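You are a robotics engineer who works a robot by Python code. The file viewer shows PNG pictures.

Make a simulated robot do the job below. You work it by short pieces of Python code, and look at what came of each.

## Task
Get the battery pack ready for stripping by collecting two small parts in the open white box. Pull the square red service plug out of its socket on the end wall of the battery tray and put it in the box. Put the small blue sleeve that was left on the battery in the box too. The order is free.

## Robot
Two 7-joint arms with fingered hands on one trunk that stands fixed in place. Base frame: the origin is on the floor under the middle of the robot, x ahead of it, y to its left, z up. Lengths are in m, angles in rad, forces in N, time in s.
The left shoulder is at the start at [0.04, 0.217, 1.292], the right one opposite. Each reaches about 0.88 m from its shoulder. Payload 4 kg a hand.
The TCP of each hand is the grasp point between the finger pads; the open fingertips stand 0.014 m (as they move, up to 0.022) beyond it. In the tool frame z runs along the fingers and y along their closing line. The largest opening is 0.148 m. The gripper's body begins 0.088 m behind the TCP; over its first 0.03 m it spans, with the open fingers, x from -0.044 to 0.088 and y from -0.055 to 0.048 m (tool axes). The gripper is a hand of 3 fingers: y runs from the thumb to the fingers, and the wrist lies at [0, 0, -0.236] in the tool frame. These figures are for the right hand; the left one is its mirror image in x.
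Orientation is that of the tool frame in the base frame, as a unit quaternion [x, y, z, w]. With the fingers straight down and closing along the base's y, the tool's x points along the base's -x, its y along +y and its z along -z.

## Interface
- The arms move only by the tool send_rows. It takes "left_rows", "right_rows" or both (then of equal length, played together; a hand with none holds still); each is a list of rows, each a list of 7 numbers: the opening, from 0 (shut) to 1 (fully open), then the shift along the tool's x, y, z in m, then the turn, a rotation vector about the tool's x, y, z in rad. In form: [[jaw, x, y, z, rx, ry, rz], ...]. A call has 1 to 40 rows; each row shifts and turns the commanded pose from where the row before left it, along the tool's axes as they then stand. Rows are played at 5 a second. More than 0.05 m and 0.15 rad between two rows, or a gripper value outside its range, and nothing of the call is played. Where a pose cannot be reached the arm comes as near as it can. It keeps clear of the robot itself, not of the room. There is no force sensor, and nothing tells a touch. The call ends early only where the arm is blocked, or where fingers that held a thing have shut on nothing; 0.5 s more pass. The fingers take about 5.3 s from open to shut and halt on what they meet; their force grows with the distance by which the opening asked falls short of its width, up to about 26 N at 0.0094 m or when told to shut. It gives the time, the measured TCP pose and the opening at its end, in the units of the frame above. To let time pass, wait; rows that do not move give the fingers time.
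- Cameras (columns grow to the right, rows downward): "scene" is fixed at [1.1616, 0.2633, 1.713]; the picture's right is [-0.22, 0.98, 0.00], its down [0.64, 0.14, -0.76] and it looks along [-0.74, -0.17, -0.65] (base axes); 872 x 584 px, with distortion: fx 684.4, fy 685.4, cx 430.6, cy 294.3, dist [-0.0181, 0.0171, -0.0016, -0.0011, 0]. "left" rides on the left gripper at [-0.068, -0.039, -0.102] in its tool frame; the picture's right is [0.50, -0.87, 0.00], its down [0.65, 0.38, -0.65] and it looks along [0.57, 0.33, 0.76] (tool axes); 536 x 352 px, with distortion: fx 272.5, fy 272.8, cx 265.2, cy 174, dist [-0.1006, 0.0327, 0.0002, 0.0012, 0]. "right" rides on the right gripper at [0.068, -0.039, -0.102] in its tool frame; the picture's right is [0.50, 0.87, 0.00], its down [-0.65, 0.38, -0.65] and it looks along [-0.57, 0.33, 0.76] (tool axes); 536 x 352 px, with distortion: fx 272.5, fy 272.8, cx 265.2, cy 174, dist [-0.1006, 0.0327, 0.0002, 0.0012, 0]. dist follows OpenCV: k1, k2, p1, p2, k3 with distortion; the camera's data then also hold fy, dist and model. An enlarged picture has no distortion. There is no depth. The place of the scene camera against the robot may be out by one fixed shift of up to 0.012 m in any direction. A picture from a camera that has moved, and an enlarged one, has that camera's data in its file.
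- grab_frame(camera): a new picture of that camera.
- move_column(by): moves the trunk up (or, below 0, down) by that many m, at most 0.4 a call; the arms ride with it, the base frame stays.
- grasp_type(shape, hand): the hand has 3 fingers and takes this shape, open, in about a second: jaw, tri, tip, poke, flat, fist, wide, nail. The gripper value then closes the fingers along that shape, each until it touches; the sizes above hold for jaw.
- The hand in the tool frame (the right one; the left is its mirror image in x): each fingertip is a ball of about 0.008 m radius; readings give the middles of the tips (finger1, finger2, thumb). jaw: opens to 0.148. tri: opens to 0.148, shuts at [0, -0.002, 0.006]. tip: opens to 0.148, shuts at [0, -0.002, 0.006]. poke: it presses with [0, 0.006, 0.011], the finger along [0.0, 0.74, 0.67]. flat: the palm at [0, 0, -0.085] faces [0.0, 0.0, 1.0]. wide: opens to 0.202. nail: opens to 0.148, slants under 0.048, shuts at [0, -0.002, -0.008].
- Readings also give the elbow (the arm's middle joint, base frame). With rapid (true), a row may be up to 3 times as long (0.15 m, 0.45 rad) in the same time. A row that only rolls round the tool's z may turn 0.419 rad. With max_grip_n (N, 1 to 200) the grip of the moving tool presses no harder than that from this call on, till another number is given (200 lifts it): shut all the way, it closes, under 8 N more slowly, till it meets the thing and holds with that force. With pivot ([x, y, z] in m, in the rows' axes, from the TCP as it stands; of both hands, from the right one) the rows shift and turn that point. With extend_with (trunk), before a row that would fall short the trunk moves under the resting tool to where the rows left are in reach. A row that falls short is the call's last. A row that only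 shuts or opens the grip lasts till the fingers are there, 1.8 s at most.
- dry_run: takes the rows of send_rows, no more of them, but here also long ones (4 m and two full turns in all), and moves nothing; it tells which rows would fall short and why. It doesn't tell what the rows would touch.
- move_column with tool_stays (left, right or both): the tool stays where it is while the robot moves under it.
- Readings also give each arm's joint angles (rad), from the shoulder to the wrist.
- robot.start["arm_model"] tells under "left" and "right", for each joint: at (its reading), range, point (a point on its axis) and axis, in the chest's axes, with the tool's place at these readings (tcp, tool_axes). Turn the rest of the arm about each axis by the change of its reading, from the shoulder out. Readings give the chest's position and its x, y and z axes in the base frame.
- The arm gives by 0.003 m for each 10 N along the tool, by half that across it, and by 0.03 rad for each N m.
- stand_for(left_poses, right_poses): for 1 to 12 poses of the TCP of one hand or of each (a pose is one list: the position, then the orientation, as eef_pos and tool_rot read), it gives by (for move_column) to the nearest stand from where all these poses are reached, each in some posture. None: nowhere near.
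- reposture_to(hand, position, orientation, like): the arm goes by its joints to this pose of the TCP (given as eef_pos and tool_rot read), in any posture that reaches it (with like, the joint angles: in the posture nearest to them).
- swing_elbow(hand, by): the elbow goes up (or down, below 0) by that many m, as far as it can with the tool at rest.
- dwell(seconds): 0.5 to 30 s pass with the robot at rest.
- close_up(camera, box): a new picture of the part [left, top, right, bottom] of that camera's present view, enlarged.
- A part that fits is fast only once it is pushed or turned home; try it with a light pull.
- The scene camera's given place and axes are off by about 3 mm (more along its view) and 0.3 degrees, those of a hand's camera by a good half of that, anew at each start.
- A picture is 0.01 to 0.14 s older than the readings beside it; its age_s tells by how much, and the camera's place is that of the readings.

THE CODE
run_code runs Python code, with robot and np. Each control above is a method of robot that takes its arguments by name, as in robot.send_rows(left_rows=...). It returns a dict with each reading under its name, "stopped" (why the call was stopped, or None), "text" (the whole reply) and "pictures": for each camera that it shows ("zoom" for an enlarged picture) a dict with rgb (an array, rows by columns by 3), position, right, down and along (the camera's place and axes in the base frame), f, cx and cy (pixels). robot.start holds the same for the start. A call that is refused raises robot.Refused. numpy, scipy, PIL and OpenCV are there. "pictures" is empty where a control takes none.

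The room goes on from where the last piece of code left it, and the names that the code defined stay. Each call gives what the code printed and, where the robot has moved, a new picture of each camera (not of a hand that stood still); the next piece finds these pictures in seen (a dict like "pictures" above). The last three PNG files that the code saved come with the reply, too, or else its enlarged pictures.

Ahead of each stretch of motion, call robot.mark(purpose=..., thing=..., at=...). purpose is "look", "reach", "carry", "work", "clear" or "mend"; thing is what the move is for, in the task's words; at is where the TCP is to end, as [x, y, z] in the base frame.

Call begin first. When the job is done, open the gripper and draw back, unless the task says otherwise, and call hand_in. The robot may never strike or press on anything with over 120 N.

Request:
begin()

```text
The code runs in /workdir/runs/start0.
clock: 0.0
left_eef_pos: [0.3199, 0.4676, 1.2658]
left_tool_rot: [0.0, 1.0, 0.0, 0.0]
left_gripper_width: 0.1481
left_shape: jaw
left_fingertips: [[-0.0708, 0.0413, 0.0067], [0.0706, 0.0404, 0.0053], [0.0001, -0.0818, 0.0065]]
left_joint angles: [1.876, -0.087, 1.168, 1.908, 0.253, 2.351, 1.892]
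left_elbow: [0.3868, 0.2131, 1.414]
right_eef_pos: [0.4204, -0.3142, 1.3515]
right_tool_rot: [0.0, 1.0, 0.0, -0.001]
right_gripper_width: 0.1479
right_shape: jaw
right_fingertips: [[0.0711, 0.0406, 0.0061], [-0.0716, 0.0408, 0.0059], [-0.0005, -0.0824, 0.0061]]
right_joint angles: [2.388, 0.878, -1.796, 1.639, -2.016, 2.519, 1.379]
right_elbow: [0.2216, -0.4786, 1.4696]
trunk travel left (down, up): [-0.462, 0.044]
chest position: [0.0044, -0.0007, 1.2924]
chest axes: [[1.0, 0.0004, -0.0041], [-0.0004, 1.0, 0.0005], [0.0041, -0.0005, 1.0]]
at 0 s; pictures: scene, right, left
```

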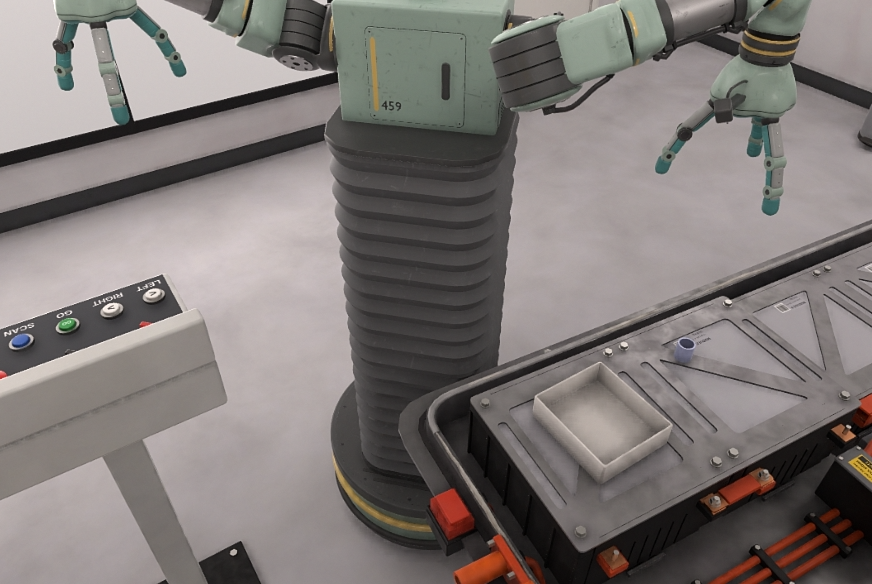

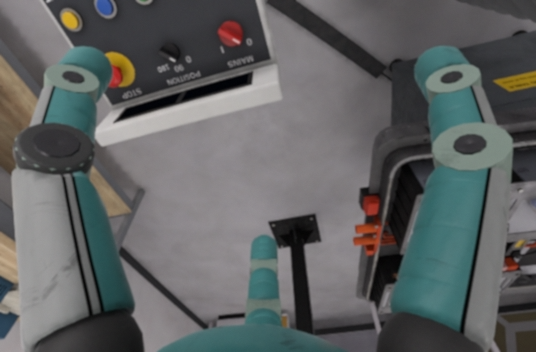

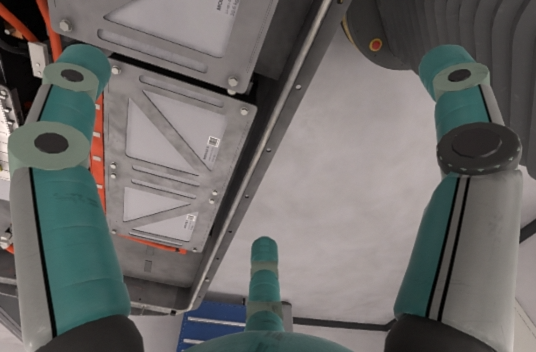

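```python
from PIL import Image
import cv2, json
S=robot.start
print(S.keys())
for k,p in S['pictures'].items():
    print(k,{a:(b if a!='rgb' else b.shape) for a,b in p.items()})
print(S['arm_model'])
z1=robot.close_up(camera='scene',box=[400,450,580,584])
z2=robot.close_up(camera='scene',box=[640,310,730,390])
z3=robot.close_up(camera='right',box=[330,170,430,270])
for i,z in enumerate([z1,z2,z3]):
    p=z['pictures']['zoom']; print({a:(b if a!='rgb' else b.shape) for a,b in p.items()})
    Image.fromarray(p['rgb']).save(f'z{i}.png')
```

```text
dict_keys(['stopped', 'text', 'clock', 'left_eef_pos', 'left_tool_rot', 'left_gripper_width', 'left_shape', 'left_fingertips', 'left_joint angles', 'left_elbow', 'right_eef_pos', 'right_tool_rot', 'right_gripper_width', 'right_shape', 'right_fingertips', 'right_joint angles', 'right_elbow', 'trunk travel left (down, up)', 'chest position', 'chest axes', 'pictures', 'arm_model'])
scene {'position': array([1.1616, 0.2633, 1.713 ]), 'right': array([-0.219 ,  0.9757,  0.    ]), 'down': array([ 0.6379,  0.1432, -0.7567]), 'along': array([-0.7383, -0.1657, -0.6537]), 'f': 684.4, 'cx': 430.6, 'cy': 294.3, 'fy': 685.4, 'dist': array([-0.0181,  0.0171, -0.0016, -0.0011,  0.    ]), 'model': 'radial', 'age_s': 0.131, 'rgb': (584, 872, 3)}
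right {'position': array([ 0.3539, -0.3527,  1.4532]), 'right': array([-0.5007,  0.8656,  0.0009]), 'down': array([0.6553, 0.3784, 0.6538]), 'along': array([ 0.5657,  0.328 , -0.7566]), 'f': 272.5, 'cx': 265.2, 'cy': 174.0, 'fy': 272.8, 'dist': array([-0.1006,  0.0327,  0.0002,  0.0012,  0.    ]), 'model': 'radial', 'age_s': 0.132, 'rgb': (352, 536, 3)}
left {'position': array([0.3877, 0.4283, 1.3674]), 'right': array([-0.4995, -0.8663, -0.0009]), 'down': array([-0.6552,  0.3771,  0.6546]), 'along': array([-0.5667,  0.3275, -0.7561]), 'f': 272.5, 'cx': 265.2, 'cy': 174.0, 'fy': 272.8, 'dist': array([-0.1006,  0.0327,  0.0002,  0.0012,  0.    ]), 'model': 'radial', 'age_s': 0.103, 'rgb': (352, 536, 3)}
{'left': {'at': [1.87623, -0.08744, 1.16728, 1.90747, 0.25342, 2.35078, 1.89176], 'range': [[-1.15192, 2.96706], [-0.40143, 2.56563], [-2.56563, 2.56563], [0.03491, 2.51327], [-2.86234, 2.86234], [-2.86234, 2.86234], [-3.00197, 3.00197]], 'point': [[0.0348, 0.147, 0.0009], [0.0348, 0.2172, 0.0009], [0.1387, 0.2077, 0.0341], [0.38, 0.2129, 0.1237], [0.375, 0.299, 0.1607], [0.3081, 0.4678, 0.2127], [0.3086, 0.4679, 0.1577]], 'axis': [[0.0, -1.0, 0.0005], [-0.3046, 0.0005, 0.9525], [-0.9488, 0.0871, -0.3035], [-0.3128, -0.3907, 0.8658], [0.3541, -0.8938, -0.2754], [-0.2765, -0.8224, 0.4973], [-0.0075, -0.001, 1.0]], 'slides': [False, False, False, False, False, False, False], 'tcp': [0.3099, 0.4681, -0.023], 'tool_axes': [[-1.0, -0.0005, -0.0075], [-0.0005, 1.0, 0.001], [0.0075, 0.001, -1.0]]}, 'right': {'at': [2.38778, 0.87738, -1.79664, 1.63904, -2.0162, 2.51781, 1.37933], 'range': [[-1.15192, 2.96706], [-0.40143, 2.56563], [-2.56563, 2.56563], [0.03491, 2.51327], [-2.86234, 2.86234], [-2.86234, 2.86234], [-3.00197, 3.00197]], 'point': [[0.0348, -0.1458, 0.001], [0.0348, -0.2159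, 0.0011], [0.0825, -0.3002, 0.0524], [0.2141, -0.478, 0.184], [0.2858, -0.4398, 0.2311], [0.4073, -0.3125, 0.2996], [0.4077, -0.3125, 0.2446]], 'axis': [[0.0, -1.0, 0.0005], [0.7318, -0.0003, -0.6815], [0.4356, -0.7688, 0.4682], [-0.5959, 0.1435, 0.7901], [0.6433, 0.6742, 0.3628], [0.1686, 0.8498, -0.4994], [0.0072, -0.0005, -1.0]], 'slides': [False, False, False, False, False, False, False], 'tcp': [0.409, -0.3126, 0.0639], 'tool_axes': [[-1.0, 0.0002, -0.0072], [0.0002, 1.0, -0.0005], [0.0072, -0.0005, -1.0]]}}
{'position': array([1.1616, 0.2633, 1.713 ]), 'right': array([-0.219 ,  0.9757,  0.    ]), 'down': array([ 0.6379,  0.1432, -0.7567]), 'along': array([-0.7383, -0.1657, -0.6537]), 'f': 2953.6, 'cx': 177.5, 'cy': -672.5, 'age_s': 0.131, 'rgb': (583, 872, 3)}
{'position': array([1.1616, 0.2633, 1.713 ]), 'right': array([-0.219 ,  0.9757,  0.    ]), 'down': array([ 0.6379,  0.1432, -0.7567]), 'along': array([-0.7383, -0.1657, -0.6537]), 'f': 4963.1, 'cx': -1416.5, 'cy': -114.6, 'age_s': 0.131, 'rgb': (583, 872, 3)}
{'position': array([ 0.3539, -0.3527,  1.4532]), 'right': array([-0.5007,  0.8656,  0.0009]), 'down': array([0.6553, 0.3784, 0.6538]), 'along': array([ 0.5657,  0.328 , -0.7566]), 'f': 916.9, 'cx': -131.0, 'cy': 13.9, 'age_s': 0.132, 'rgb': (351, 536, 3)}
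at 0 s; pictures: z0.png, z1.png, z2.png
```

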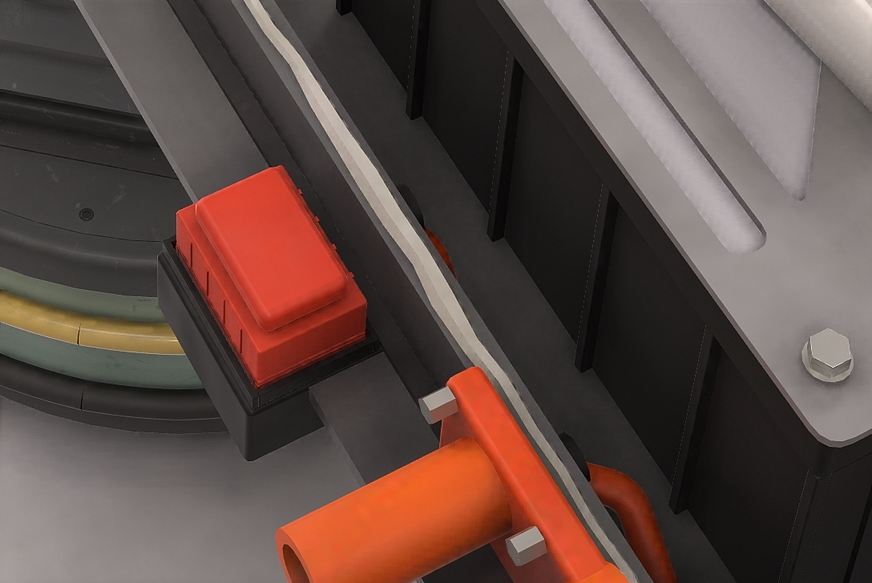

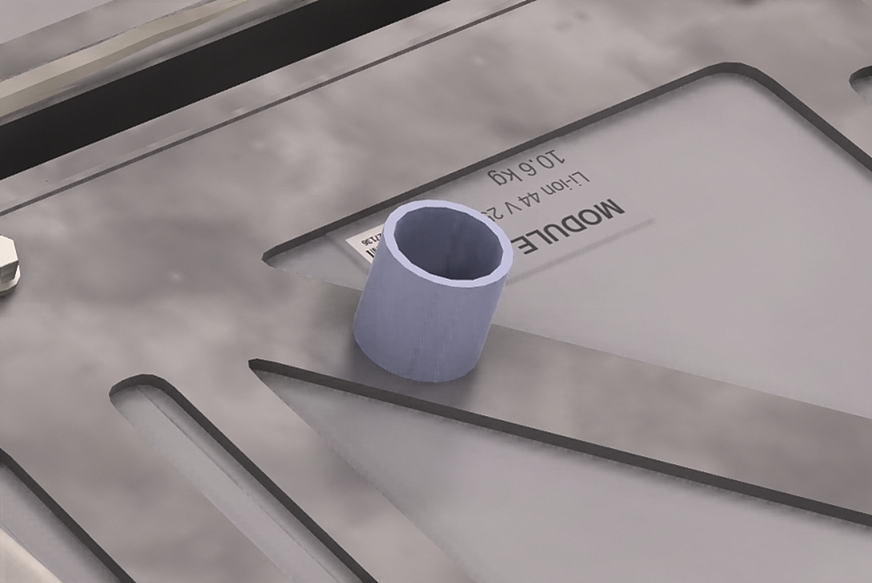

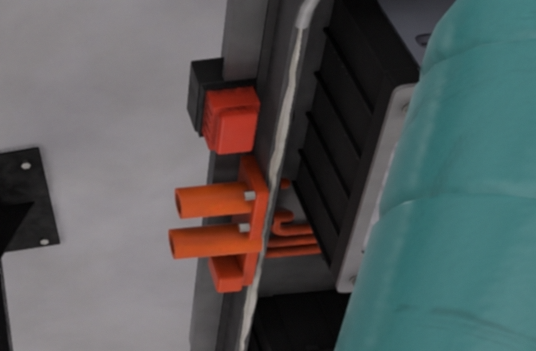

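```python
from scipy.spatial.transform import Rotation as Rot
def ray(p,u,v):
    fx=p['f']; fy=p.get('fy',fx)
    if 'dist' in p:
        K=np.array([[fx,0,p['cx']],[0,fy,p['cy']],[0,0,1.]])
        x,y=cv2.undistortPoints(np.array([[[u,v]]],float),K,np.array(p['dist'],float))[0,0]
    else: x,y=(u-p['cx'])/fx,(v-p['cy'])/fy
    d=x*np.array(p['right'])+y*np.array(p['down'])+np.array(p['along'])
    return np.array(p['position'],float),d/np.linalg.norm(d)
def proj(p,X):
    d=np.array(X,float)-p['position']; c=np.array([d@p['right'],d@p['down'],d@p['along']])
    fx=p['f']; fy=p.get('fy',fx)
    K=np.array([[fx,0,p['cx']],[0,fy,p['cy']],[0,0,1.]])
    return cv2.projectPoints(c.reshape(1,1,3),np.zeros(3),np.zeros(3),K,np.array(p.get('dist',np.zeros(5)),float))[0].ravel()
def tri(*rays):
    A=np.zeros((3,3));b=np.zeros(3)
    for o,d in rays:
        M=np.eye(3)-np.outer(d,d);A+=M;b+=M@o
    X=np.linalg.solve(A,b)
    return X,[round(float(np.linalg.norm(np.cross(X-o,d))),4) for o,d in rays]
def onz(p,u,v,z):
    o,d=ray(p,u,v);return o+d*(z-o[2])/d[2]
def zoom(cam,box,name=None):
    p=robot.close_up(camera=cam,box=box)['pictures']['zoom']
    if name: Image.fromarray(p['rgb']).save(name)
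    return p
np.set_printoptions(precision=4,suppress=True)
a=zoom('scene',[410,475,500,565],'a.png')
b=zoom('right',[350,185,395,225])
Image.fromarray(b['rgb']).resize((1072,702),Image.BICUBIC).save('b.png')
c=zoom('scene',[470,300,790,560],'c.png')
print(b['rgb'].shape)
```

```text
(351, 536, 3)
at 0 s; pictures: a.png, b.png, c.png
```

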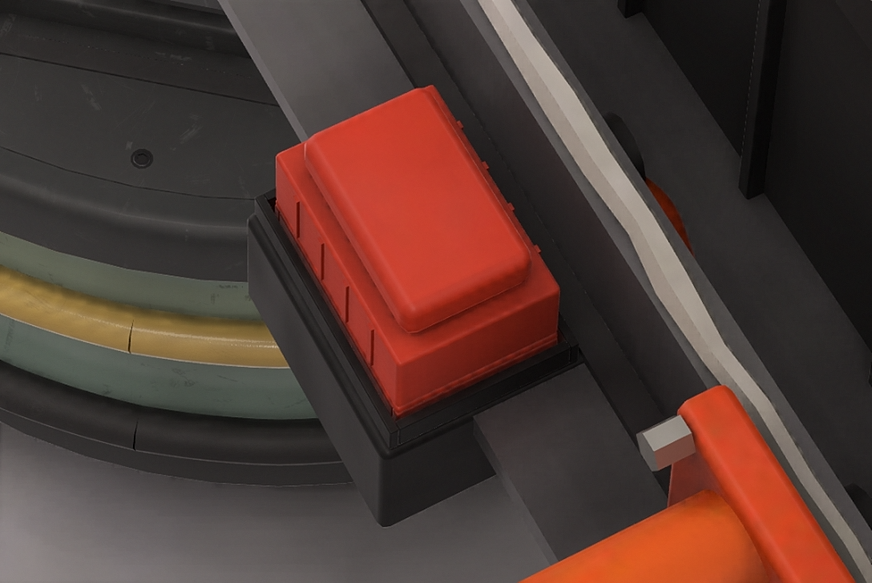

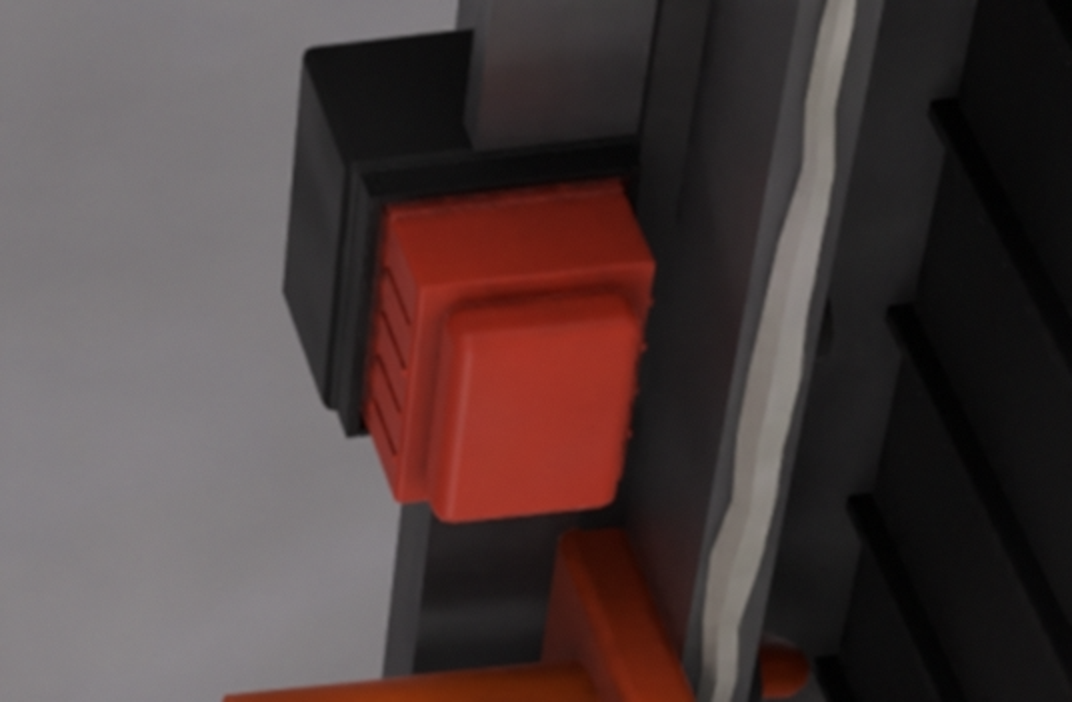

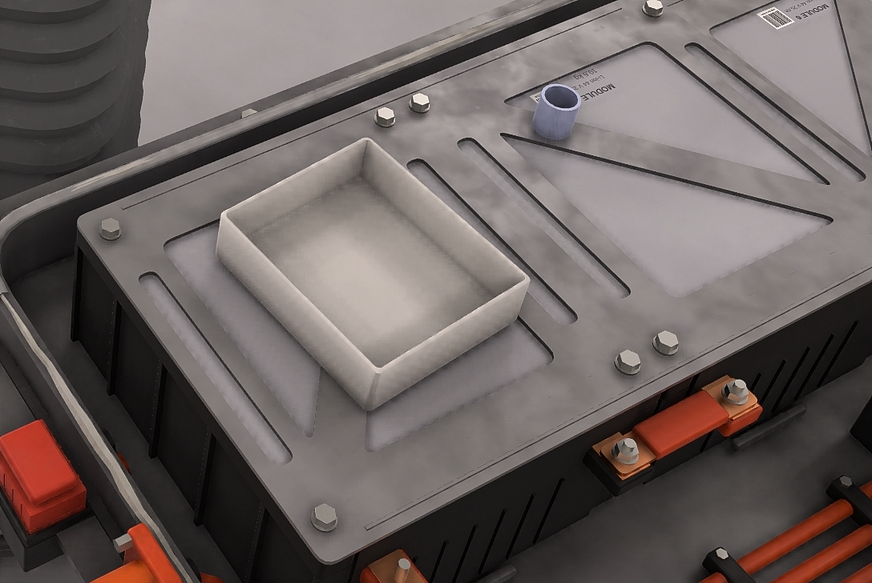

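```python
def rb(u,v): return ray(b,(u+.5)/2-.5,(v+.5)/2-.5)
A,e=tri(ray(a,276,155),rb(421,291));print(A,e)
B,e=tri(ray(a,399,364),rb(399,501));print(B,e)
zt=(A[2]+B[2])/2
C=onz(a,559,288,zt);print('C',C)
o,d=rb(654,263);D=o+d*(zt-o[2])/d[2];print('D',D)
print(np.linalg.norm(A-B),np.linalg.norm(C-B),np.linalg.norm(A-D),np.degrees(np.arctan2(*(B-A)[[1,0]])),np.degrees(np.arctan2(*(C-B)[[1,0]])),np.degrees(np.arctan2(*(D-A)[[1,0]])))
print('Bbottom',tri(ray(a,397,417),rb(366,428)))
print('Abottom',tri(ray(a,276,205),rb(385,208)))
print('sock bottom far outer',tri(ray(a,384,526),rb(284,292)))
print('cap',tri(ray(a,308,148),rb(458,322)),tri(ray(a,412,320),rb(445,520)))
r2=zoom('right',[340,100,500,230]);Image.fromarray(r2['rgb']).resize((1072,702),Image.BICUBIC).save('a.png')
r3=zoom('right',[456,150,536,260]);Image.fromarray(r3['rgb']).resize((1072,702),Image.BICUBIC).save('b.png')
l1=zoom('left',[90,0,330,160]);Image.fromarray(l1['rgb']).resize((1072,702),Image.BICUBIC).save('c.png')
```

```text
[0.683  0.1568 0.9449] [0.0015, 0.0015]
[0.7221 0.1896 0.945 ] [0.0014, 0.0014]
C [0.7007 0.2156 0.945 ]
D [0.6592 0.1855 0.945 ]
0.05101532107633537 0.033652434017820435 0.03724326837644623 39.94109806861768 129.39638936935754 129.690544869344
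Bbottom (array([0.7234, 0.1898, 0.928 ]), [0.0014, 0.0014])
Abottom (array([0.6831, 0.1566, 0.9267]), [0.0012, 0.0012])
sock bottom far outer (array([0.728 , 0.1883, 0.8937]), [0.001, 0.001])
cap (array([0.6827, 0.1631, 0.9489]), [0.0013, 0.0013]) (array([0.7166, 0.1911, 0.9525]), [0.0017, 0.0017])
at 0 s; pictures: a.png, b.png, c.png
```

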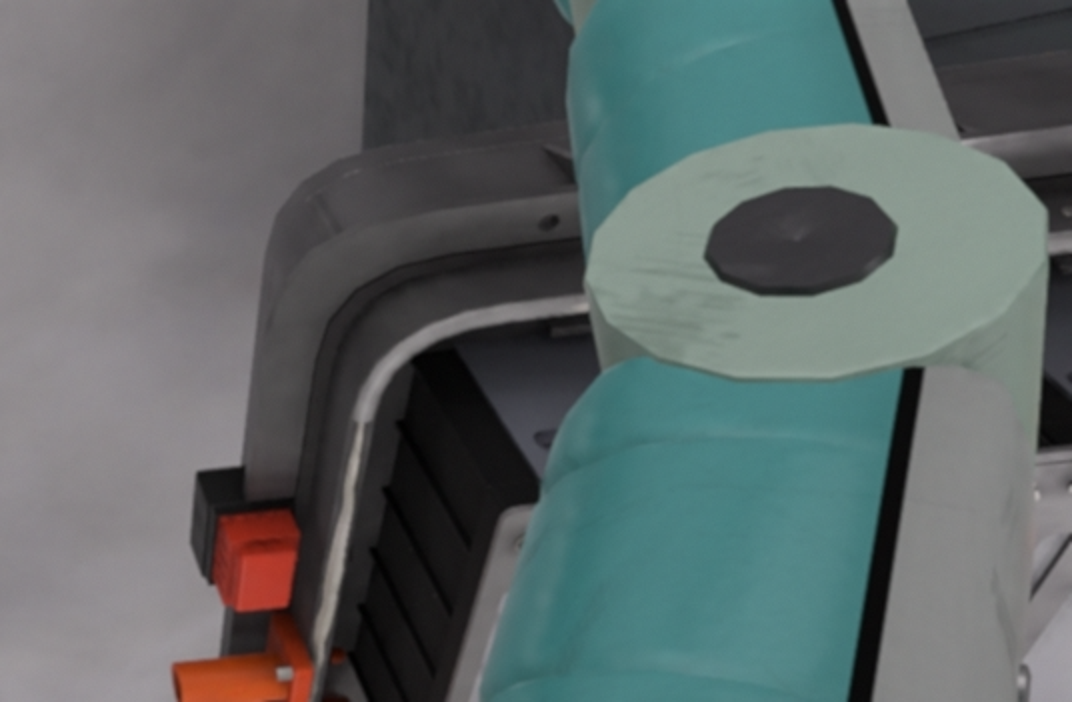

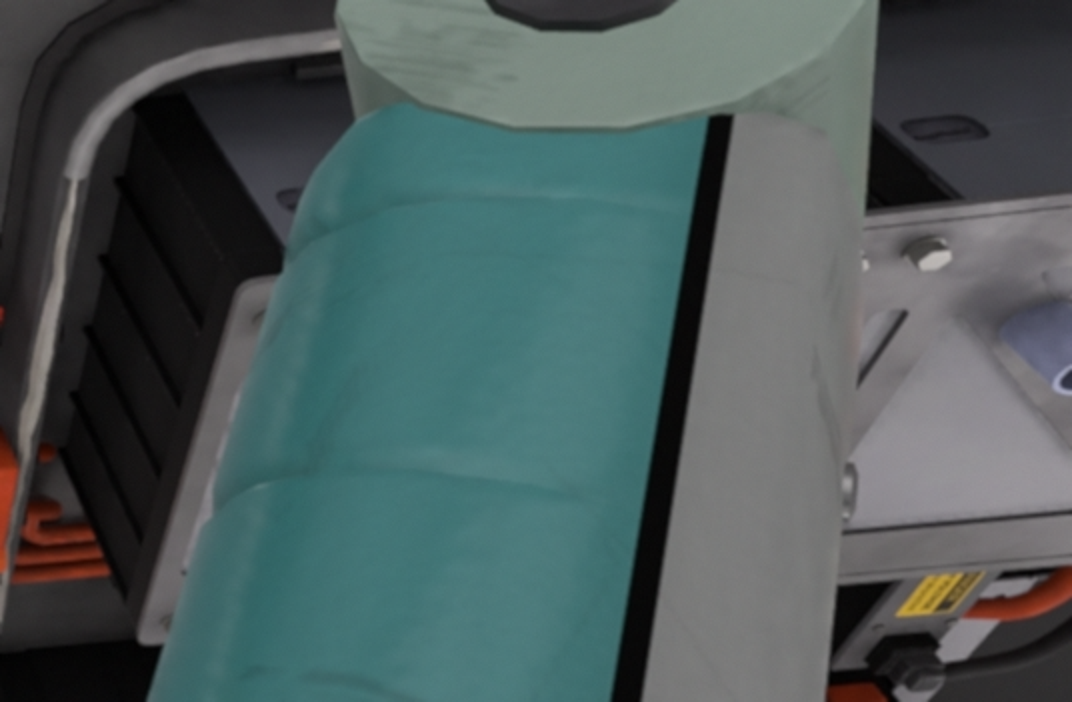

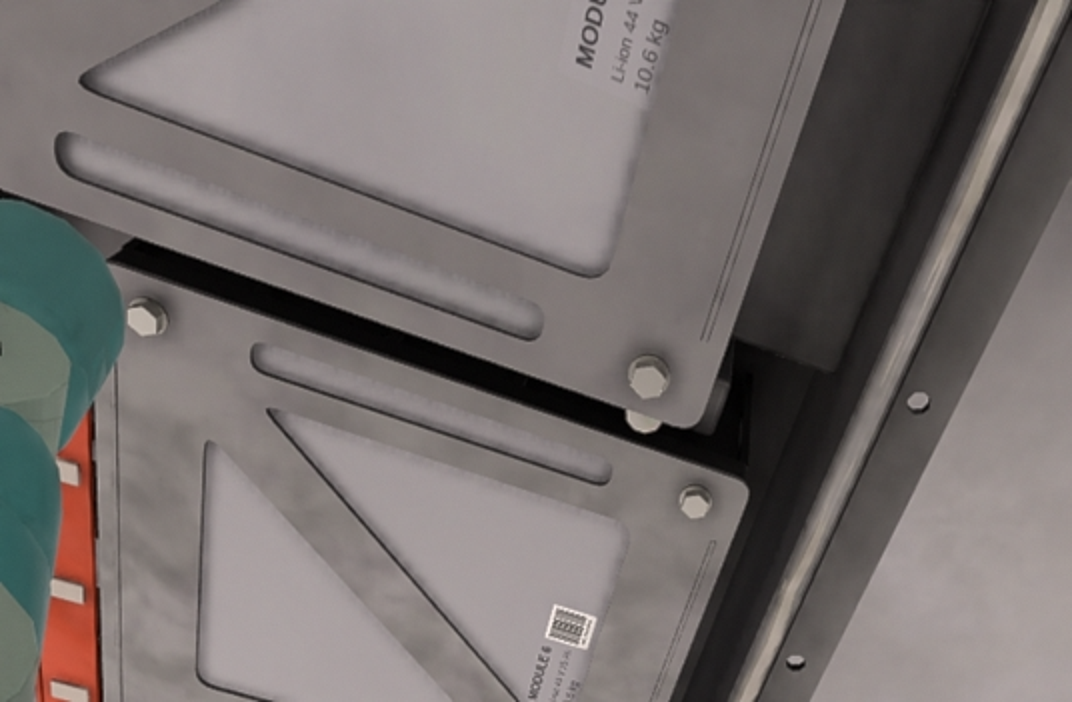

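```python
def r2x(p,u,v): return ray(p,(u+.5)/2-.5,(v+.5)/2-.5)
print('bolt',tri(ray(c,420,100),r2x(r3,933,256)))
print('corner',tri(ray(c,79,218),r2x(r3,240,283)))
print('corner far',tri(ray(c,328,563),r2x(r3,141,641)))
zs=z2['pictures']['zoom']
print('sleeve base',tri(ray(zs,416,338),r2x(r3,1035,330)))
s4=zoom('scene',[700,220,872,370],'a.png')
s5=zoom('scene',[390,370,620,584],'b.png')
```

```text
bolt (array([0.4199, 0.3838, 1.0184]), [0.0036, 0.0036])
corner (array([0.5625, 0.1847, 1.0103]), [0.0003, 0.0003])
corner far (array([0.7536, 0.3429, 1.0129]), [0.0013, 0.0013])
sleeve base (array([0.4222, 0.4661, 1.0156]), [0.0039, 0.0039])
at 0 s; pictures: a.png, b.png
```

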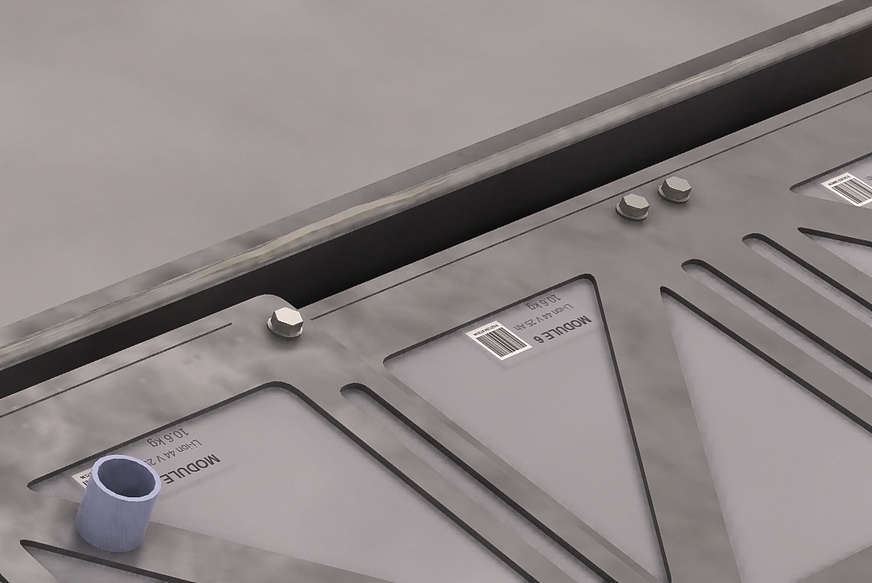

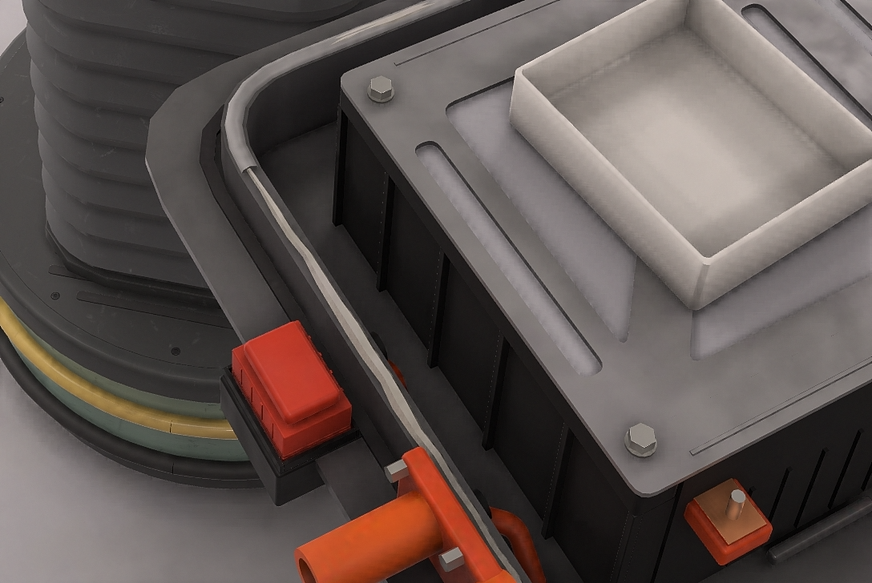

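```python
print('bolt L',tri(ray(s4,287,317),r2x(l1,649,379)))
print('barcode',tri(ray(s4,499,339),r2x(l1,571,627)))
print('slot',tri(ray(s4,346,387),r2x(l1,540,322)))
print('rim joint',tri(ray(s5,249,168),r2x(r2,362,420)))
U=np.array([np.cos(np.radians(39.7)),np.sin(np.radians(39.7)),0]);V=np.array([-U[1],U[0],0]);Z=np.array([0,0,1.])
P0=(A+B+C+D)/4;print('P0',P0)
def loc(X): d=np.array(X)-P0;return np.array([d@U,d@V,X[2]])
X,e=tri(ray(s5,249,168),r2x(r2,362,420));print('rim',loc(X))
X,e=tri(ray(a,722,385),rb(622,530));print('orange top inner',loc(X),e)
X,e=tri(ray(a,681,408),rb(565,535));print('orange top outer',loc(X),e)
zz=z3['pictures']['zoom'];z0=z1['pictures']['zoom']
X,e=tri(ray(z0,291,565),ray(zz,179,203));print('pipe end',loc(X),e)
X,e=tri(ray(a,256,198),rb(366,173));print('socket rim near outer',loc(X),e)
X,e=tri(ray(a,392,434),rb(347,436));print('socket rim far outer',loc(X),e)
print('module corner',loc([0.5625,0.1847,1.0103]),loc([0.7536,0.3429,1.0129]))
for z in (0.91,0.915,0.92):
    print(z,'flange edge',loc(onz(a,473,418,z)),loc(onz(a,220,0,z)))
    o,d=rb(470,146);print(loc(o+d*(z-o[2])/d[2]))
zm=1.012
print('box bottom corners',onz(c,368,410,zm),onz(c,217,254,zm),onz(c,517,319,zm))
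for h in (0.03,0.035,0.04,0.045):
    print(h,[onz(c,u,v,zm+h) for u,v in [(379,371),(222,213),(366,138),(529,278)]])
print('sleeve base',onz(zs,416,338,zm),[onz(zs,448,243,zm+h) for h in (0.02,0.025,0.03)],np.linalg.norm(onz(zs,384,238,zm+.025)-onz(zs,513,249,zm+.025)))
```

```text
bolt L (array([0.2851, 0.5395, 1.0106]), [0.0012, 0.0012])
barcode (array([0.1829, 0.6612, 0.9331]), [0.0001, 0.0001])
slot (array([0.3165, 0.5605, 1.0051]), [0.0007, 0.0007])
rim joint (array([0.5824, 0.1431, 0.9519]), [0.0016, 0.0016])
P0 [0.6912 0.1868 0.945 ]
rim [-0.1117  0.0359  0.9519]
orange top inner [0.0541 0.0311 0.9354] [0.0054, 0.0054]
orange top outer [0.0543 0.0218 0.9349] [0.0054, 0.0054]
pipe end [ 0.0867 -0.041   0.9509] [0.0014, 0.0014]
socket rim near outer [-0.0307 -0.0203  0.9234] [0.0009, 0.0009]
socket rim far outer [ 0.029  -0.0208  0.9273] [0.0012, 0.0012]
module corner [-0.1004  0.0806  1.0103] [0.1477 0.0802 1.0129]
0.91 flange edge [ 0.025  -0.0015  0.91  ] [-0.084  -0.0028  0.91  ]
[-0.0195  0.0017  0.91  ]
0.915 flange edge [ 0.0274 -0.0029  0.915 ] [-0.0809 -0.0043  0.915 ]
[-0.0249 -0.0002  0.915 ]
0.92 flange edge [ 0.0298 -0.0044  0.92  ] [-0.0778 -0.0058  0.92  ]
[-0.0303 -0.002   0.92  ]
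box bottom corners [0.6617 0.3582 1.012 ] [0.5735 0.2683 1.012 ] [0.5831 0.4378 1.012 ]
0.03 [array([0.6579, 0.3589, 1.042 ]), array([0.5681, 0.2677, 1.042 ]), array([0.4898, 0.3463, 1.042 ]), array([0.5779, 0.4378, 1.042 ])]
0.035 [array([0.6616, 0.3582, 1.047 ]), array([0.5725, 0.2676, 1.047 ]), array([0.4948, 0.3457, 1.047 ]), array([0.5822, 0.4365, 1.047 ])]
0.04 [array([0.6654, 0.3575, 1.052 ]), array([0.5769, 0.2676, 1.052 ]), array([0.4998, 0.345 , 1.052 ]), array([0.5866, 0.4352, 1.052 ])]
0.045 [array([0.6691, 0.3568, 1.057 ]), array([0.5814, 0.2676, 1.057 ]), array([0.5048, 0.3444, 1.057 ]), array([0.5909, 0.4339, 1.057 ])]
sleeve base [0.4235 0.4647 1.012 ] [array([0.4168, 0.4663, 1.032 ]), array([0.4222, 0.4649, 1.037 ]), array([0.4277, 0.4634, 1.042 ])] 0.024142291072767094
at 0 s; pictures: none, as the robot has not moved
```

```python
sp=S['pictures']
print('panel blue button',tri(ray(sp['scene'],21,341),ray(sp['right'],105,6)))
R0=Rot.from_quat([0,1,0,0])
def ori(yaw,tV=0,tU=0):
    # yaw about z (deg); wrist leans toward +V by tV and toward -U by tU
    return Rot.from_rotvec(-U*np.radians(tV))*Rot.from_rotvec(-V*np.radians(tU))*Rot.from_euler('z',yaw,degrees=True)*R0
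for tV,tU in [(0,0),(6,0),(8,2),(10,0),(10,2),(12,0),(12,2),(15,0),(20,0)]:
    Rg=ori(39.7,tV,tU);pg=P0-0.013*V;pg[2]=0.946
    w=pg+Rg.apply([0,0,-0.236])
    r=robot.stand_for(left_poses=[list(pg)+list(Rg.as_quat()),list(pg+[0,0,0.06])+list(Rg.as_quat())])
    print(tV,tU,w,r['text'])
```

```text
panel blue button (array([ 0.5463, -0.5505,  0.9412]), [0.0026, 0.0026])
0 0 [0.6995 0.1768 1.182 ] by: None
6 0 [0.6838 0.1958 1.1807] by: None
8 2 [0.6722 0.1968 1.1796] by: None
10 0 [0.6734 0.2084 1.1784] by: None
10 2 [0.667  0.2031 1.1783] by: None
12 0 [0.6682 0.2146 1.1768] by: None
12 2 [0.6619 0.2093 1.1767] by: None
15 0 [0.6605 0.2238 1.174 ] by: None
20 0 [0.648  0.2389 1.1678] by: -0.1
at 0 s; pictures: scene
```

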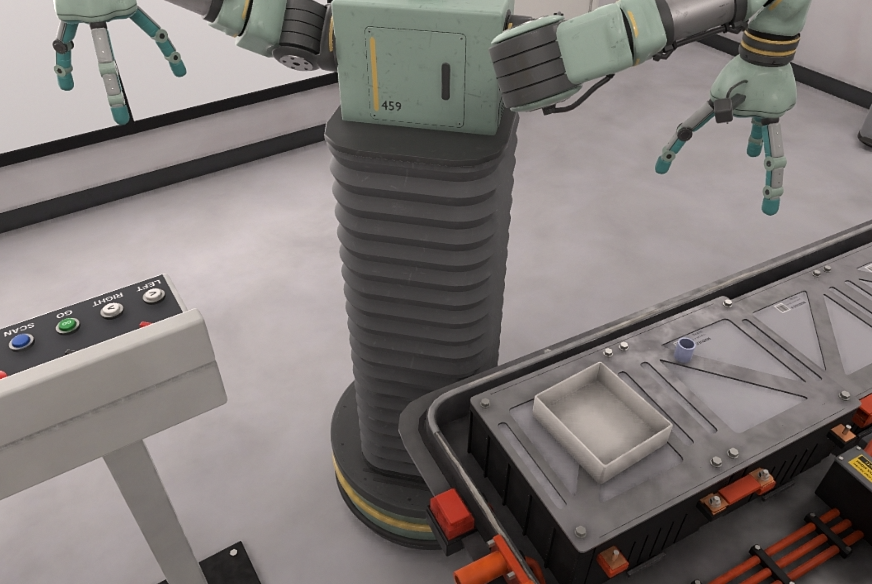

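```python
from scipy.optimize import least_squares
M=S['arm_model']['left']
q0=np.array(M['at']);rng=np.array(M['range']);pts=np.array(M['point']);axs=np.array(M['axis']);axs/=np.linalg.norm(axs,axis=1)[:,None]
cp=np.array(S['chest position']);cA=np.array(S['chest axes']).T
def fk(q,dz=0):
    R=np.eye(3);t=np.zeros(3);P=[]
    for i in range(7):
        P.append(R@pts[i]+t)
        Ri=Rot.from_rotvec(axs[i]*(q[i]-q0[i])).as_matrix()
        t=R@(pts[i]-Ri@pts[i])+t;R=R@Ri
    f=lambda x:cp+cA@x+[0,0,dz]
    return f(R@np.array(M['tcp'])+t),Rot.from_matrix(cA@R@np.array(M['tool_axes']).T),[f(x) for x in P]
print(fk(q0)[0],fk(q0)[1].as_quat())
for e in (0.035,0.2,0.3,0.4,0.5,0.6,0.7,0.8):
    q=q0.copy();q[3]=e;P=fk(q)[2];print(e,np.linalg.norm(P[5]-P[1]))
def one_row(p0,Ra,p1,Rb,j):
    return [j]+list(Ra.inv().apply(np.array(p1)-p0))+list((Ra.inv()*Rb).as_rotvec())
pl=np.array(S['left_eef_pos'])
for tV,tU in [(0,0),(8,2),(10,2),(12,2),(15,0),(15,3),(20,0),(0,12),(0,15),(8,8)]:
    Rg=ori(39.7,tV,tU);pg=P0-0.013*V;pg[2]=0.946+0.12
    w=pg+Rg.apply([0,0,-0.236])
    r=robot.dry_run(left_rows=[one_row(pl,R0,pg,Rg,1)])
    pg[2]=0.946
    r1=robot.stand_for(left_poses=[list(pg)+list(Rg.as_quat())])
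    print(tV,tU,round(np.linalg.norm(w-[0.04,0.217,1.292]),3),r['text'],r1['text'])
```

```text
[0.314  0.4675 1.2684] [-0.0004  1.      0.0008  0.0017]
0.035 0.6439255926729042
0.2 0.6458145358046538
0.3 0.6448597382138972
0.4 0.6423225657079629
0.5 0.6382097122838244
0.6 0.632532040594379
0.7 0.625304570933581
0.8 0.6165464673072087
0 0 0.661 left hand would fall short: row 1 (row 1: joint 2, 6, 7 at its end (1 is at the shoulder); short by 0.176 m and 0.244 rad; no clear posture reaches the last pose from here; it does with the tool turned by [-0.017, -0.262, 0.0] rad about the base axes; with extend_with the robot looks for a place from which the rows are in reach)
left fingertips at the last pose, as now bent (base frame): [[0.727, 0.254, 1.06], [0.618, 0.163, 1.06], [0.751, 0.114, 1.06]] by: None
8 2 0.633 left hand would fall short: row 1 (row 1: joint 2, 6, 7 at its end (1 is at the shoulder); short by 0.168 m and 0.227 rad; another posture of the arm reaches the last pose; with extend_with the robot looks for a place from which the rows are in reach)
left fingertips at the last pose, as now bent (base frame): [[0.728, 0.253, 1.057], [0.619, 0.162, 1.052], [0.751, 0.114, 1.072]] by: None
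10 2 0.627 left hand would fall short: row 1 (row 1: joint 2, 6, 7 at its end (1 is at the shoulder); short by 0.166 m and 0.227 rad; another posture of the arm reaches the last pose; with extend_with the robot looks for a place from which the rows are in reach)
left fingertips at the last pose, as now bent (base frame): [[0.728, 0.253, 1.056], [0.619, 0.162, 1.051], [0.751, 0.114, 1.075]] by: None
12 2 0.622 left hand would fall short: row 1 (row 1: joint 2, 6, 7 at its end (1 is at the shoulder); short by 0.165 m and 0.227 rad; another posture of the arm reaches the last pose; with extend_with the robot looks for a place from which the rows are in reach)
left fingertips at the last pose, as now bent (base frame): [[0.728, 0.253, 1.054], [0.62, 0.161, 1.049], [0.751, 0.115, 1.077]] by: None
15 0 0.621 left hand would fall short: row 1 (row 1: joint 2, 6, 7 at its end (1 is at the shoulder); short by 0.161 m and 0.244 rad; another posture of the arm reaches the last pose; with extend_with the robot looks for a place from which the rows are in reach)
left fingertips at the last pose, as now bent (base frame): [[0.729, 0.252, 1.05], [0.62, 0.161, 1.05], [0.75, 0.115, 1.082]] by: None
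15 3 0.611 left hand would fall short: row 1 (row 1: joint 2, 6, 7 at its end (1 is at the shoulder); short by 0.162 m and 0.244 rad; another posture of the arm reaches the last pose; with extend_with the robot looks for a place from which the rows are in reach)
left fingertips at the last pose, as now bent (base frame): [[0.728, 0.253, 1.054], [0.621, 0.16, 1.046], [0.75, 0.115, 1.082]] by: -0.1
20 0 0.608 left hand would fall short: row 1 (row 1: joint 6, 7 at its end (1 is at the shoulder); short by 0.155 m and 0.227 rad; another posture of the arm reaches the last pose; with extend_with the robot looks for a place from which the rows are in reach)
left fingertips at the last pose, as now bent (base frame): [[0.73, 0.25, 1.047], [0.621, 0.16, 1.047], [0.749, 0.116, 1.089]] by: -0.1
0 12 0.626 left hand would fall short: row 1 (row 1: joint 2, 6, 7 at its end (1 is at the shoulder); short by 0.174 m and 0.244 rad; another posture of the arm reaches the last pose; with extend_with the robot looks for a place from which the rows are in reach)
left fingertips at the last pose, as now bent (base frame): [[0.727, 0.254, 1.075], [0.62, 0.165, 1.046], [0.752, 0.115, 1.06]] by: None
0 15 0.618 left hand would fall short: row 1 (row 1: joint 2, 6, 7 at its end (1 is at the shoulder); short by 0.175 m and 0.262 rad; another posture of the arm reaches the last pose; with extend_with the robot looks for a place from which the rows are in reach)
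left fingertips at the last pose, as now bent (base frame): [[0.726, 0.253, 1.079], [0.621, 0.166, 1.042], [0.752, 0.115, 1.06]] by: None
8 8 0.615 left hand would fall short: row 1 (row 1: joint 2, 6, 7 at its end (1 is at the shoulder); short by 0.168 m and 0.227 rad; another posture of the arm reaches the last pose; with extend_with the robot looks for a place from which the rows are in reach)
left fingertips at the last pose, as now bent (base frame): [[0.727, 0.254, 1.065], [0.621, 0.162, 1.045], [0.752, 0.114, 1.072]] by: None
at 0 s; pictures: scene
```

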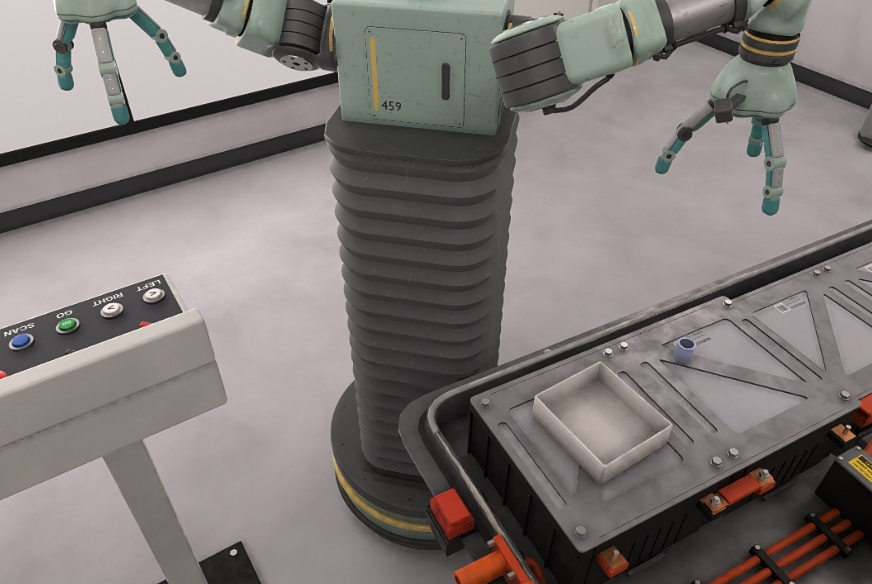

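```python
off=np.array(S['left_eef_pos'])-fk(q0)[0]
def swivel(P):
    s,e,w=P[1],P[3],P[5];n=(w-s)/np.linalg.norm(w-s);up=Z-n*(n@Z);up/=np.linalg.norm(up);lf=np.cross(up,n)
    return np.degrees(np.arctan2((e-s)@lf,(e-s)@up))   # 0 = elbow up, + = outward
def ik(p,R,qs,dz,sw=None,bounded=False):
    def f(q):
        pp,RR,P=fk(q,dz)
        r=list((pp+off-p)*5)+list((RR*R.inv()).as_rotvec())
        if sw is not None: r.append(np.radians((swivel(P)-sw+180)%360-180)*.3)
        return np.r_[r,1e-4*(q-qs)]
    s=least_squares(f,qs) if not bounded else least_squares(f,np.clip(qs,rng[:,0]+1e-3,rng[:,1]-1e-3),bounds=(rng[:,0],rng[:,1]))
    return s.x,np.linalg.norm(s.fun[:6])
print('start swivel',swivel(fk(q0)[2]))
np.set_printoptions(precision=3,suppress=True,linewidth=150)
pg=P0-0.013*V;pg[2]=0.946
poses={'sleeve':(np.array([0.4235,0.4647,1.035]),ori(0)),'box':(np.array([0.575,0.33,1.04]),ori(0)),'plug':(pg,ori(39.7,15,3))}
qs=q0.copy()
for n,(p,R) in poses.items():
    qs,e=ik(p,R,qs,-0.1,-65);q=qs.copy()
    print(n)
    for sw in range(-85,181,15):
        q,e=ik(p,R,q,-0.1,sw);m=np.minimum(q-rng[:,0],rng[:,1]-q)
        print(sw,q,round(e,4),'margin',round(m.min(),2),m.argmin()+1,fk(q,-0.1)[2][3])
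```

```text
start swivel -94.58947978059236
sleeve
-85 [ 1.761 -0.166  1.548  1.766  0.749  1.934  2.48 ] 0.0 margin 0.24 2 [0.398 0.186 1.263]
-70 [ 1.938 -0.15   1.771  1.766  0.744  1.639  2.675] 0.0 margin 0.25 2 [0.382 0.191 1.319]
-55 [ 2.106 -0.097  1.986  1.766  0.681  1.377  2.871] 0.0 margin 0.13 7 [0.36  0.209 1.37 ]
-40 [ 2.259 -0.01   2.189  1.766  0.554  1.149  3.093] 0.0 margin -0.09 7 [0.332 0.238 1.412]
-25 [2.392 0.105 2.377 1.766 0.343 0.968 3.361] 0.0 margin -0.36 7 [0.301 0.276 1.443]
-10 [2.503 0.242 2.552 1.766 0.034 0.856 3.684] 0.0 margin -0.68 7 [0.268 0.32  1.46 ]
5 [ 2.592  0.395  2.719  1.765 -0.349  0.839  4.026] 0.0 margin -1.02 7 [0.236 0.369 1.462]
20 [ 2.658  0.561  2.883  1.765 -0.737  0.921  4.314] 0.0 margin -1.31 7 [0.207 0.417 1.45 ]
35 [ 2.696  0.733  3.055  1.765 -1.077  1.083  4.503] 0.0 margin -1.5 7 [0.182 0.463 1.424]
50 [ 2.693  0.909  3.252  1.765 -1.371  1.297  4.598] 0.0 margin -1.6 7 [0.164 0.503 1.385]
65 [ 2.616  1.079  3.511  1.765 -1.638  1.548  4.615] 0.0 margin -1.61 7 [0.154 0.533 1.337]
80 [ 2.381  1.227  3.922  1.765 -1.908  1.831  4.563] 0.0 margin -1.56 7 [0.153 0.553 1.282]
95 [ 1.847  1.304  4.627  1.765 -2.213  2.155  4.43 ] 0.0 margin -2.06 3 [0.16  0.561 1.225]
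110 [ 1.258  1.251  5.387  1.766 -2.632  2.565  4.153] 0.0 margin -2.82 3 [0.175 0.556 1.169]
125 [ 1.034  1.171  5.723  1.769 -3.258  3.142  3.604] 0.0095 margin -3.16 3 [0.187 0.547 1.135]
140 [ 0.987  1.165  5.788  1.777 -3.269  3.142  3.596] 0.0336 margin -3.22 3 [0.185 0.547 1.129]
155 [ 0.94   1.158  5.852  1.785 -3.281  3.142  3.588] 0.0578 margin -3.29 3 [0.183 0.546 1.122]
170 [ 0.896  1.15   5.915  1.793 -3.292  3.142  3.579] 0.0819 margin -3.35 3 [0.181 0.546 1.116]
box
-85 [ 1.76  -0.35   1.627  1.313  0.745  1.989  3.094] 0.0 margin -0.09 7 [0.386 0.12  1.258]
-70 [ 1.904 -0.324  1.897  1.313  0.669  1.748  3.258] 0.0 margin -0.26 7 [0.378 0.127 1.301]
-55 [ 2.034 -0.263  2.157  1.313  0.55   1.538  3.428] 0.0 margin -0.43 7 [0.368 0.146 1.339]
-40 [ 2.142 -0.173  2.402  1.313  0.382  1.363  3.614] 0.0 margin -0.61 7 [0.357 0.174 1.371]
-25 [ 2.223 -0.06   2.634  1.312  0.163  1.232  3.821] 0.0 margin -0.82 7 [0.345 0.209 1.394]
-10 [ 2.277  0.068  2.856  1.312 -0.108  1.156  4.043] 0.0 margin -1.04 7 [0.335 0.25  1.407]
5 [ 2.301  0.204  3.075  1.312 -0.415  1.145  4.262] 0.0 margin -1.26 7 [0.325 0.293 1.409]
20 [ 2.294  0.343  3.3    1.312 -0.737  1.2    4.45 ] 0.0 margin -1.45 7 [0.318 0.335 1.4  ]
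35 [ 2.253  0.476  3.538  1.312 -1.051  1.314  4.586] 0.0 margin -1.58 7 [0.313 0.374 1.38 ]
50 [ 2.172  0.595  3.802  1.312 -1.352  1.476  4.661] 0.0 margin -1.66 7 [0.31  0.406 1.35 ]
65 [ 2.047  0.691  4.1    1.312 -1.647  1.674  4.676] 0.0 margin -1.67 7 [0.311 0.431 1.314]
80 [ 1.88   0.751  4.432  1.312 -1.95   1.905  4.628] 0.0 margin -1.87 3 [0.315 0.445 1.273]
95 [ 1.69   0.765  4.785  1.312 -2.284  2.169  4.508] 0.0 margin -2.22 3 [0.321 0.448 1.229]
110 [ 1.507  0.731  5.133  1.312 -2.694  2.486  4.283] 0.0 margin -2.57 3 [0.329 0.44  1.187]
125 [ 1.357  0.656  5.45   1.313 -3.503  3.142  3.636] 0.0002 margin -2.88 3 [0.339 0.422 1.149]
140 [ 1.332  0.654  5.497  1.321 -3.525  3.142  3.625] 0.0274 margin -2.93 3 [0.338 0.422 1.142]
155 [ 1.307  0.65   5.544  1.328 -3.549  3.142  3.612] 0.0549 margin -2.98 3 [0.337 0.422 1.136]
170 [ 1.283  0.644  5.591  1.333 -3.574  3.142  3.598] 0.0828 margin -3.03 3 [0.337 0.421 1.129]
plug
-85 [ 1.578 -0.387  1.664  0.899  1.248  1.687  4.361] 0.0 margin -1.36 7 [0.389 0.107 1.193]
-70 [ 1.68  -0.364  1.945  0.899  1.089  1.521  4.419] 0.0 margin -1.42 7 [0.389 0.113 1.221]
-55 [ 1.772 -0.316  2.218  0.899  0.913  1.362  4.499] 0.0 margin -1.5 7 [0.39  0.126 1.246]
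-40 [ 1.844 -0.246  2.481  0.899  0.708  1.216  4.605] 0.0 margin -1.6 7 [0.391 0.146 1.267]
-25 [ 1.896 -0.162  2.734  0.899  0.466  1.094  4.74 ] 0.0 margin -1.74 7 [0.391 0.17  1.283]
-10 [ 1.923 -0.067  2.98   0.898  0.181  1.007  4.902] 0.0 margin -1.9 7 [0.392 0.197 1.291]
5 [ 1.927  0.031  3.222  0.898 -0.145  0.964  5.079] 0.0 margin -2.08 7 [0.392 0.226 1.293]
20 [ 1.907  0.127  3.467  0.898 -0.493  0.974  5.249] 0.0 margin -2.25 7 [0.392 0.254 1.286]
35 [ 1.864  0.216  3.717  0.898 -0.842  1.034  5.387] 0.0 margin -2.38 7 [0.391 0.279 1.273]
50 [ 1.798  0.291  3.976  0.898 -1.175  1.135  5.476] 0.0 margin -2.47 7 [0.391 0.3   1.254]
65 [ 1.713  0.347  4.246  0.898 -1.489  1.267  5.513] 0.0 margin -2.51 7 [0.39  0.316 1.23 ]
80 [ 1.613  0.378  4.524  0.898 -1.789  1.418  5.503] 0.0 margin -2.5 7 [0.389 0.324 1.202]
95 [ 1.507  0.383  4.806  0.898 -2.083  1.58   5.45 ] 0.0 margin -2.45 7 [0.388 0.326 1.174]
110 [ 1.404  0.36   5.086  0.898 -2.378  1.747  5.359] 0.0 margin -2.52 3 [0.388 0.319 1.146]
125 [ 1.313  0.312  5.359  0.898 -2.681  1.91   5.234] 0.0 margin -2.79 3 [0.387 0.306 1.12 ]
140 [ 1.24   0.243  5.622  0.898 -2.994  2.063  5.08 ] 0.0 margin -3.06 3 [0.386 0.287 1.099]
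155 [ 1.189  0.159  5.874  0.899 -3.314  2.195  4.906] 0.0 margin -3.31 3 [0.386 0.263 1.084]
170 [ 1.161  0.064  6.12   0.899 -3.631  2.292  4.727] 0.0 margin -3.55 3 [0.385 0.235 1.075]
at 0 s; pictures: none, as the robot has not moved
```

```python
for yaw in (-80.3,-200.3):
  for tV,tU in [(8,2),(10,3),(12,3),(15,3),(20,0),(8,6)]:
    Rg=ori(yaw,tV,tU);pg=P0-0.013*V;pg[2]=0.946+0.1
    w=pg+Rg.apply([0,0,-0.236])
    seq=[(pl,R0),(np.array([0.4235,0.4647,1.135]),ori(yaw/4)),(np.array([0.575,0.33,1.14]),ori(yaw/2)),(pg+[0,0,.12],Rg),(pg,Rg)]
    r=robot.dry_run(left_rows=[one_row(*seq[i],*seq[i+1],1) for i in range(4)])
    print(yaw,tV,tU,round(np.linalg.norm(w-[0.04,0.217,1.292]),3),r['text'].split('\n')[0])
print(r.keys())
h=zoom('scene',[630,30,850,230],'a.png')
h2=zoom('scene',[30,0,230,134],'b.png')
```

```text
-80.3 8 2 0.633 every row is in reach
-80.3 10 3 0.624 every row is in reach
-80.3 12 3 0.619 every row is in reach
-80.3 15 3 0.611 every row is in reach
-80.3 20 0 0.609 every row is in reach
-80.3 8 6 0.621 every row is in reach
-200.3 8 2 0.633 every row is in reach
-200.3 10 3 0.624 every row is in reach
-200.3 12 3 0.619 every row is in reach
-200.3 15 3 0.611 every row is in reach
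-200.3 20 0 0.609 every row is in reach
-200.3 8 6 0.621 every row is in reach
dict_keys(['stopped', 'text', 'every row is in reach', 'left fingertips at the last pose, as now bent (base frame)', 'pictures'])
at 0 s; pictures: scene, a.png, b.png
```

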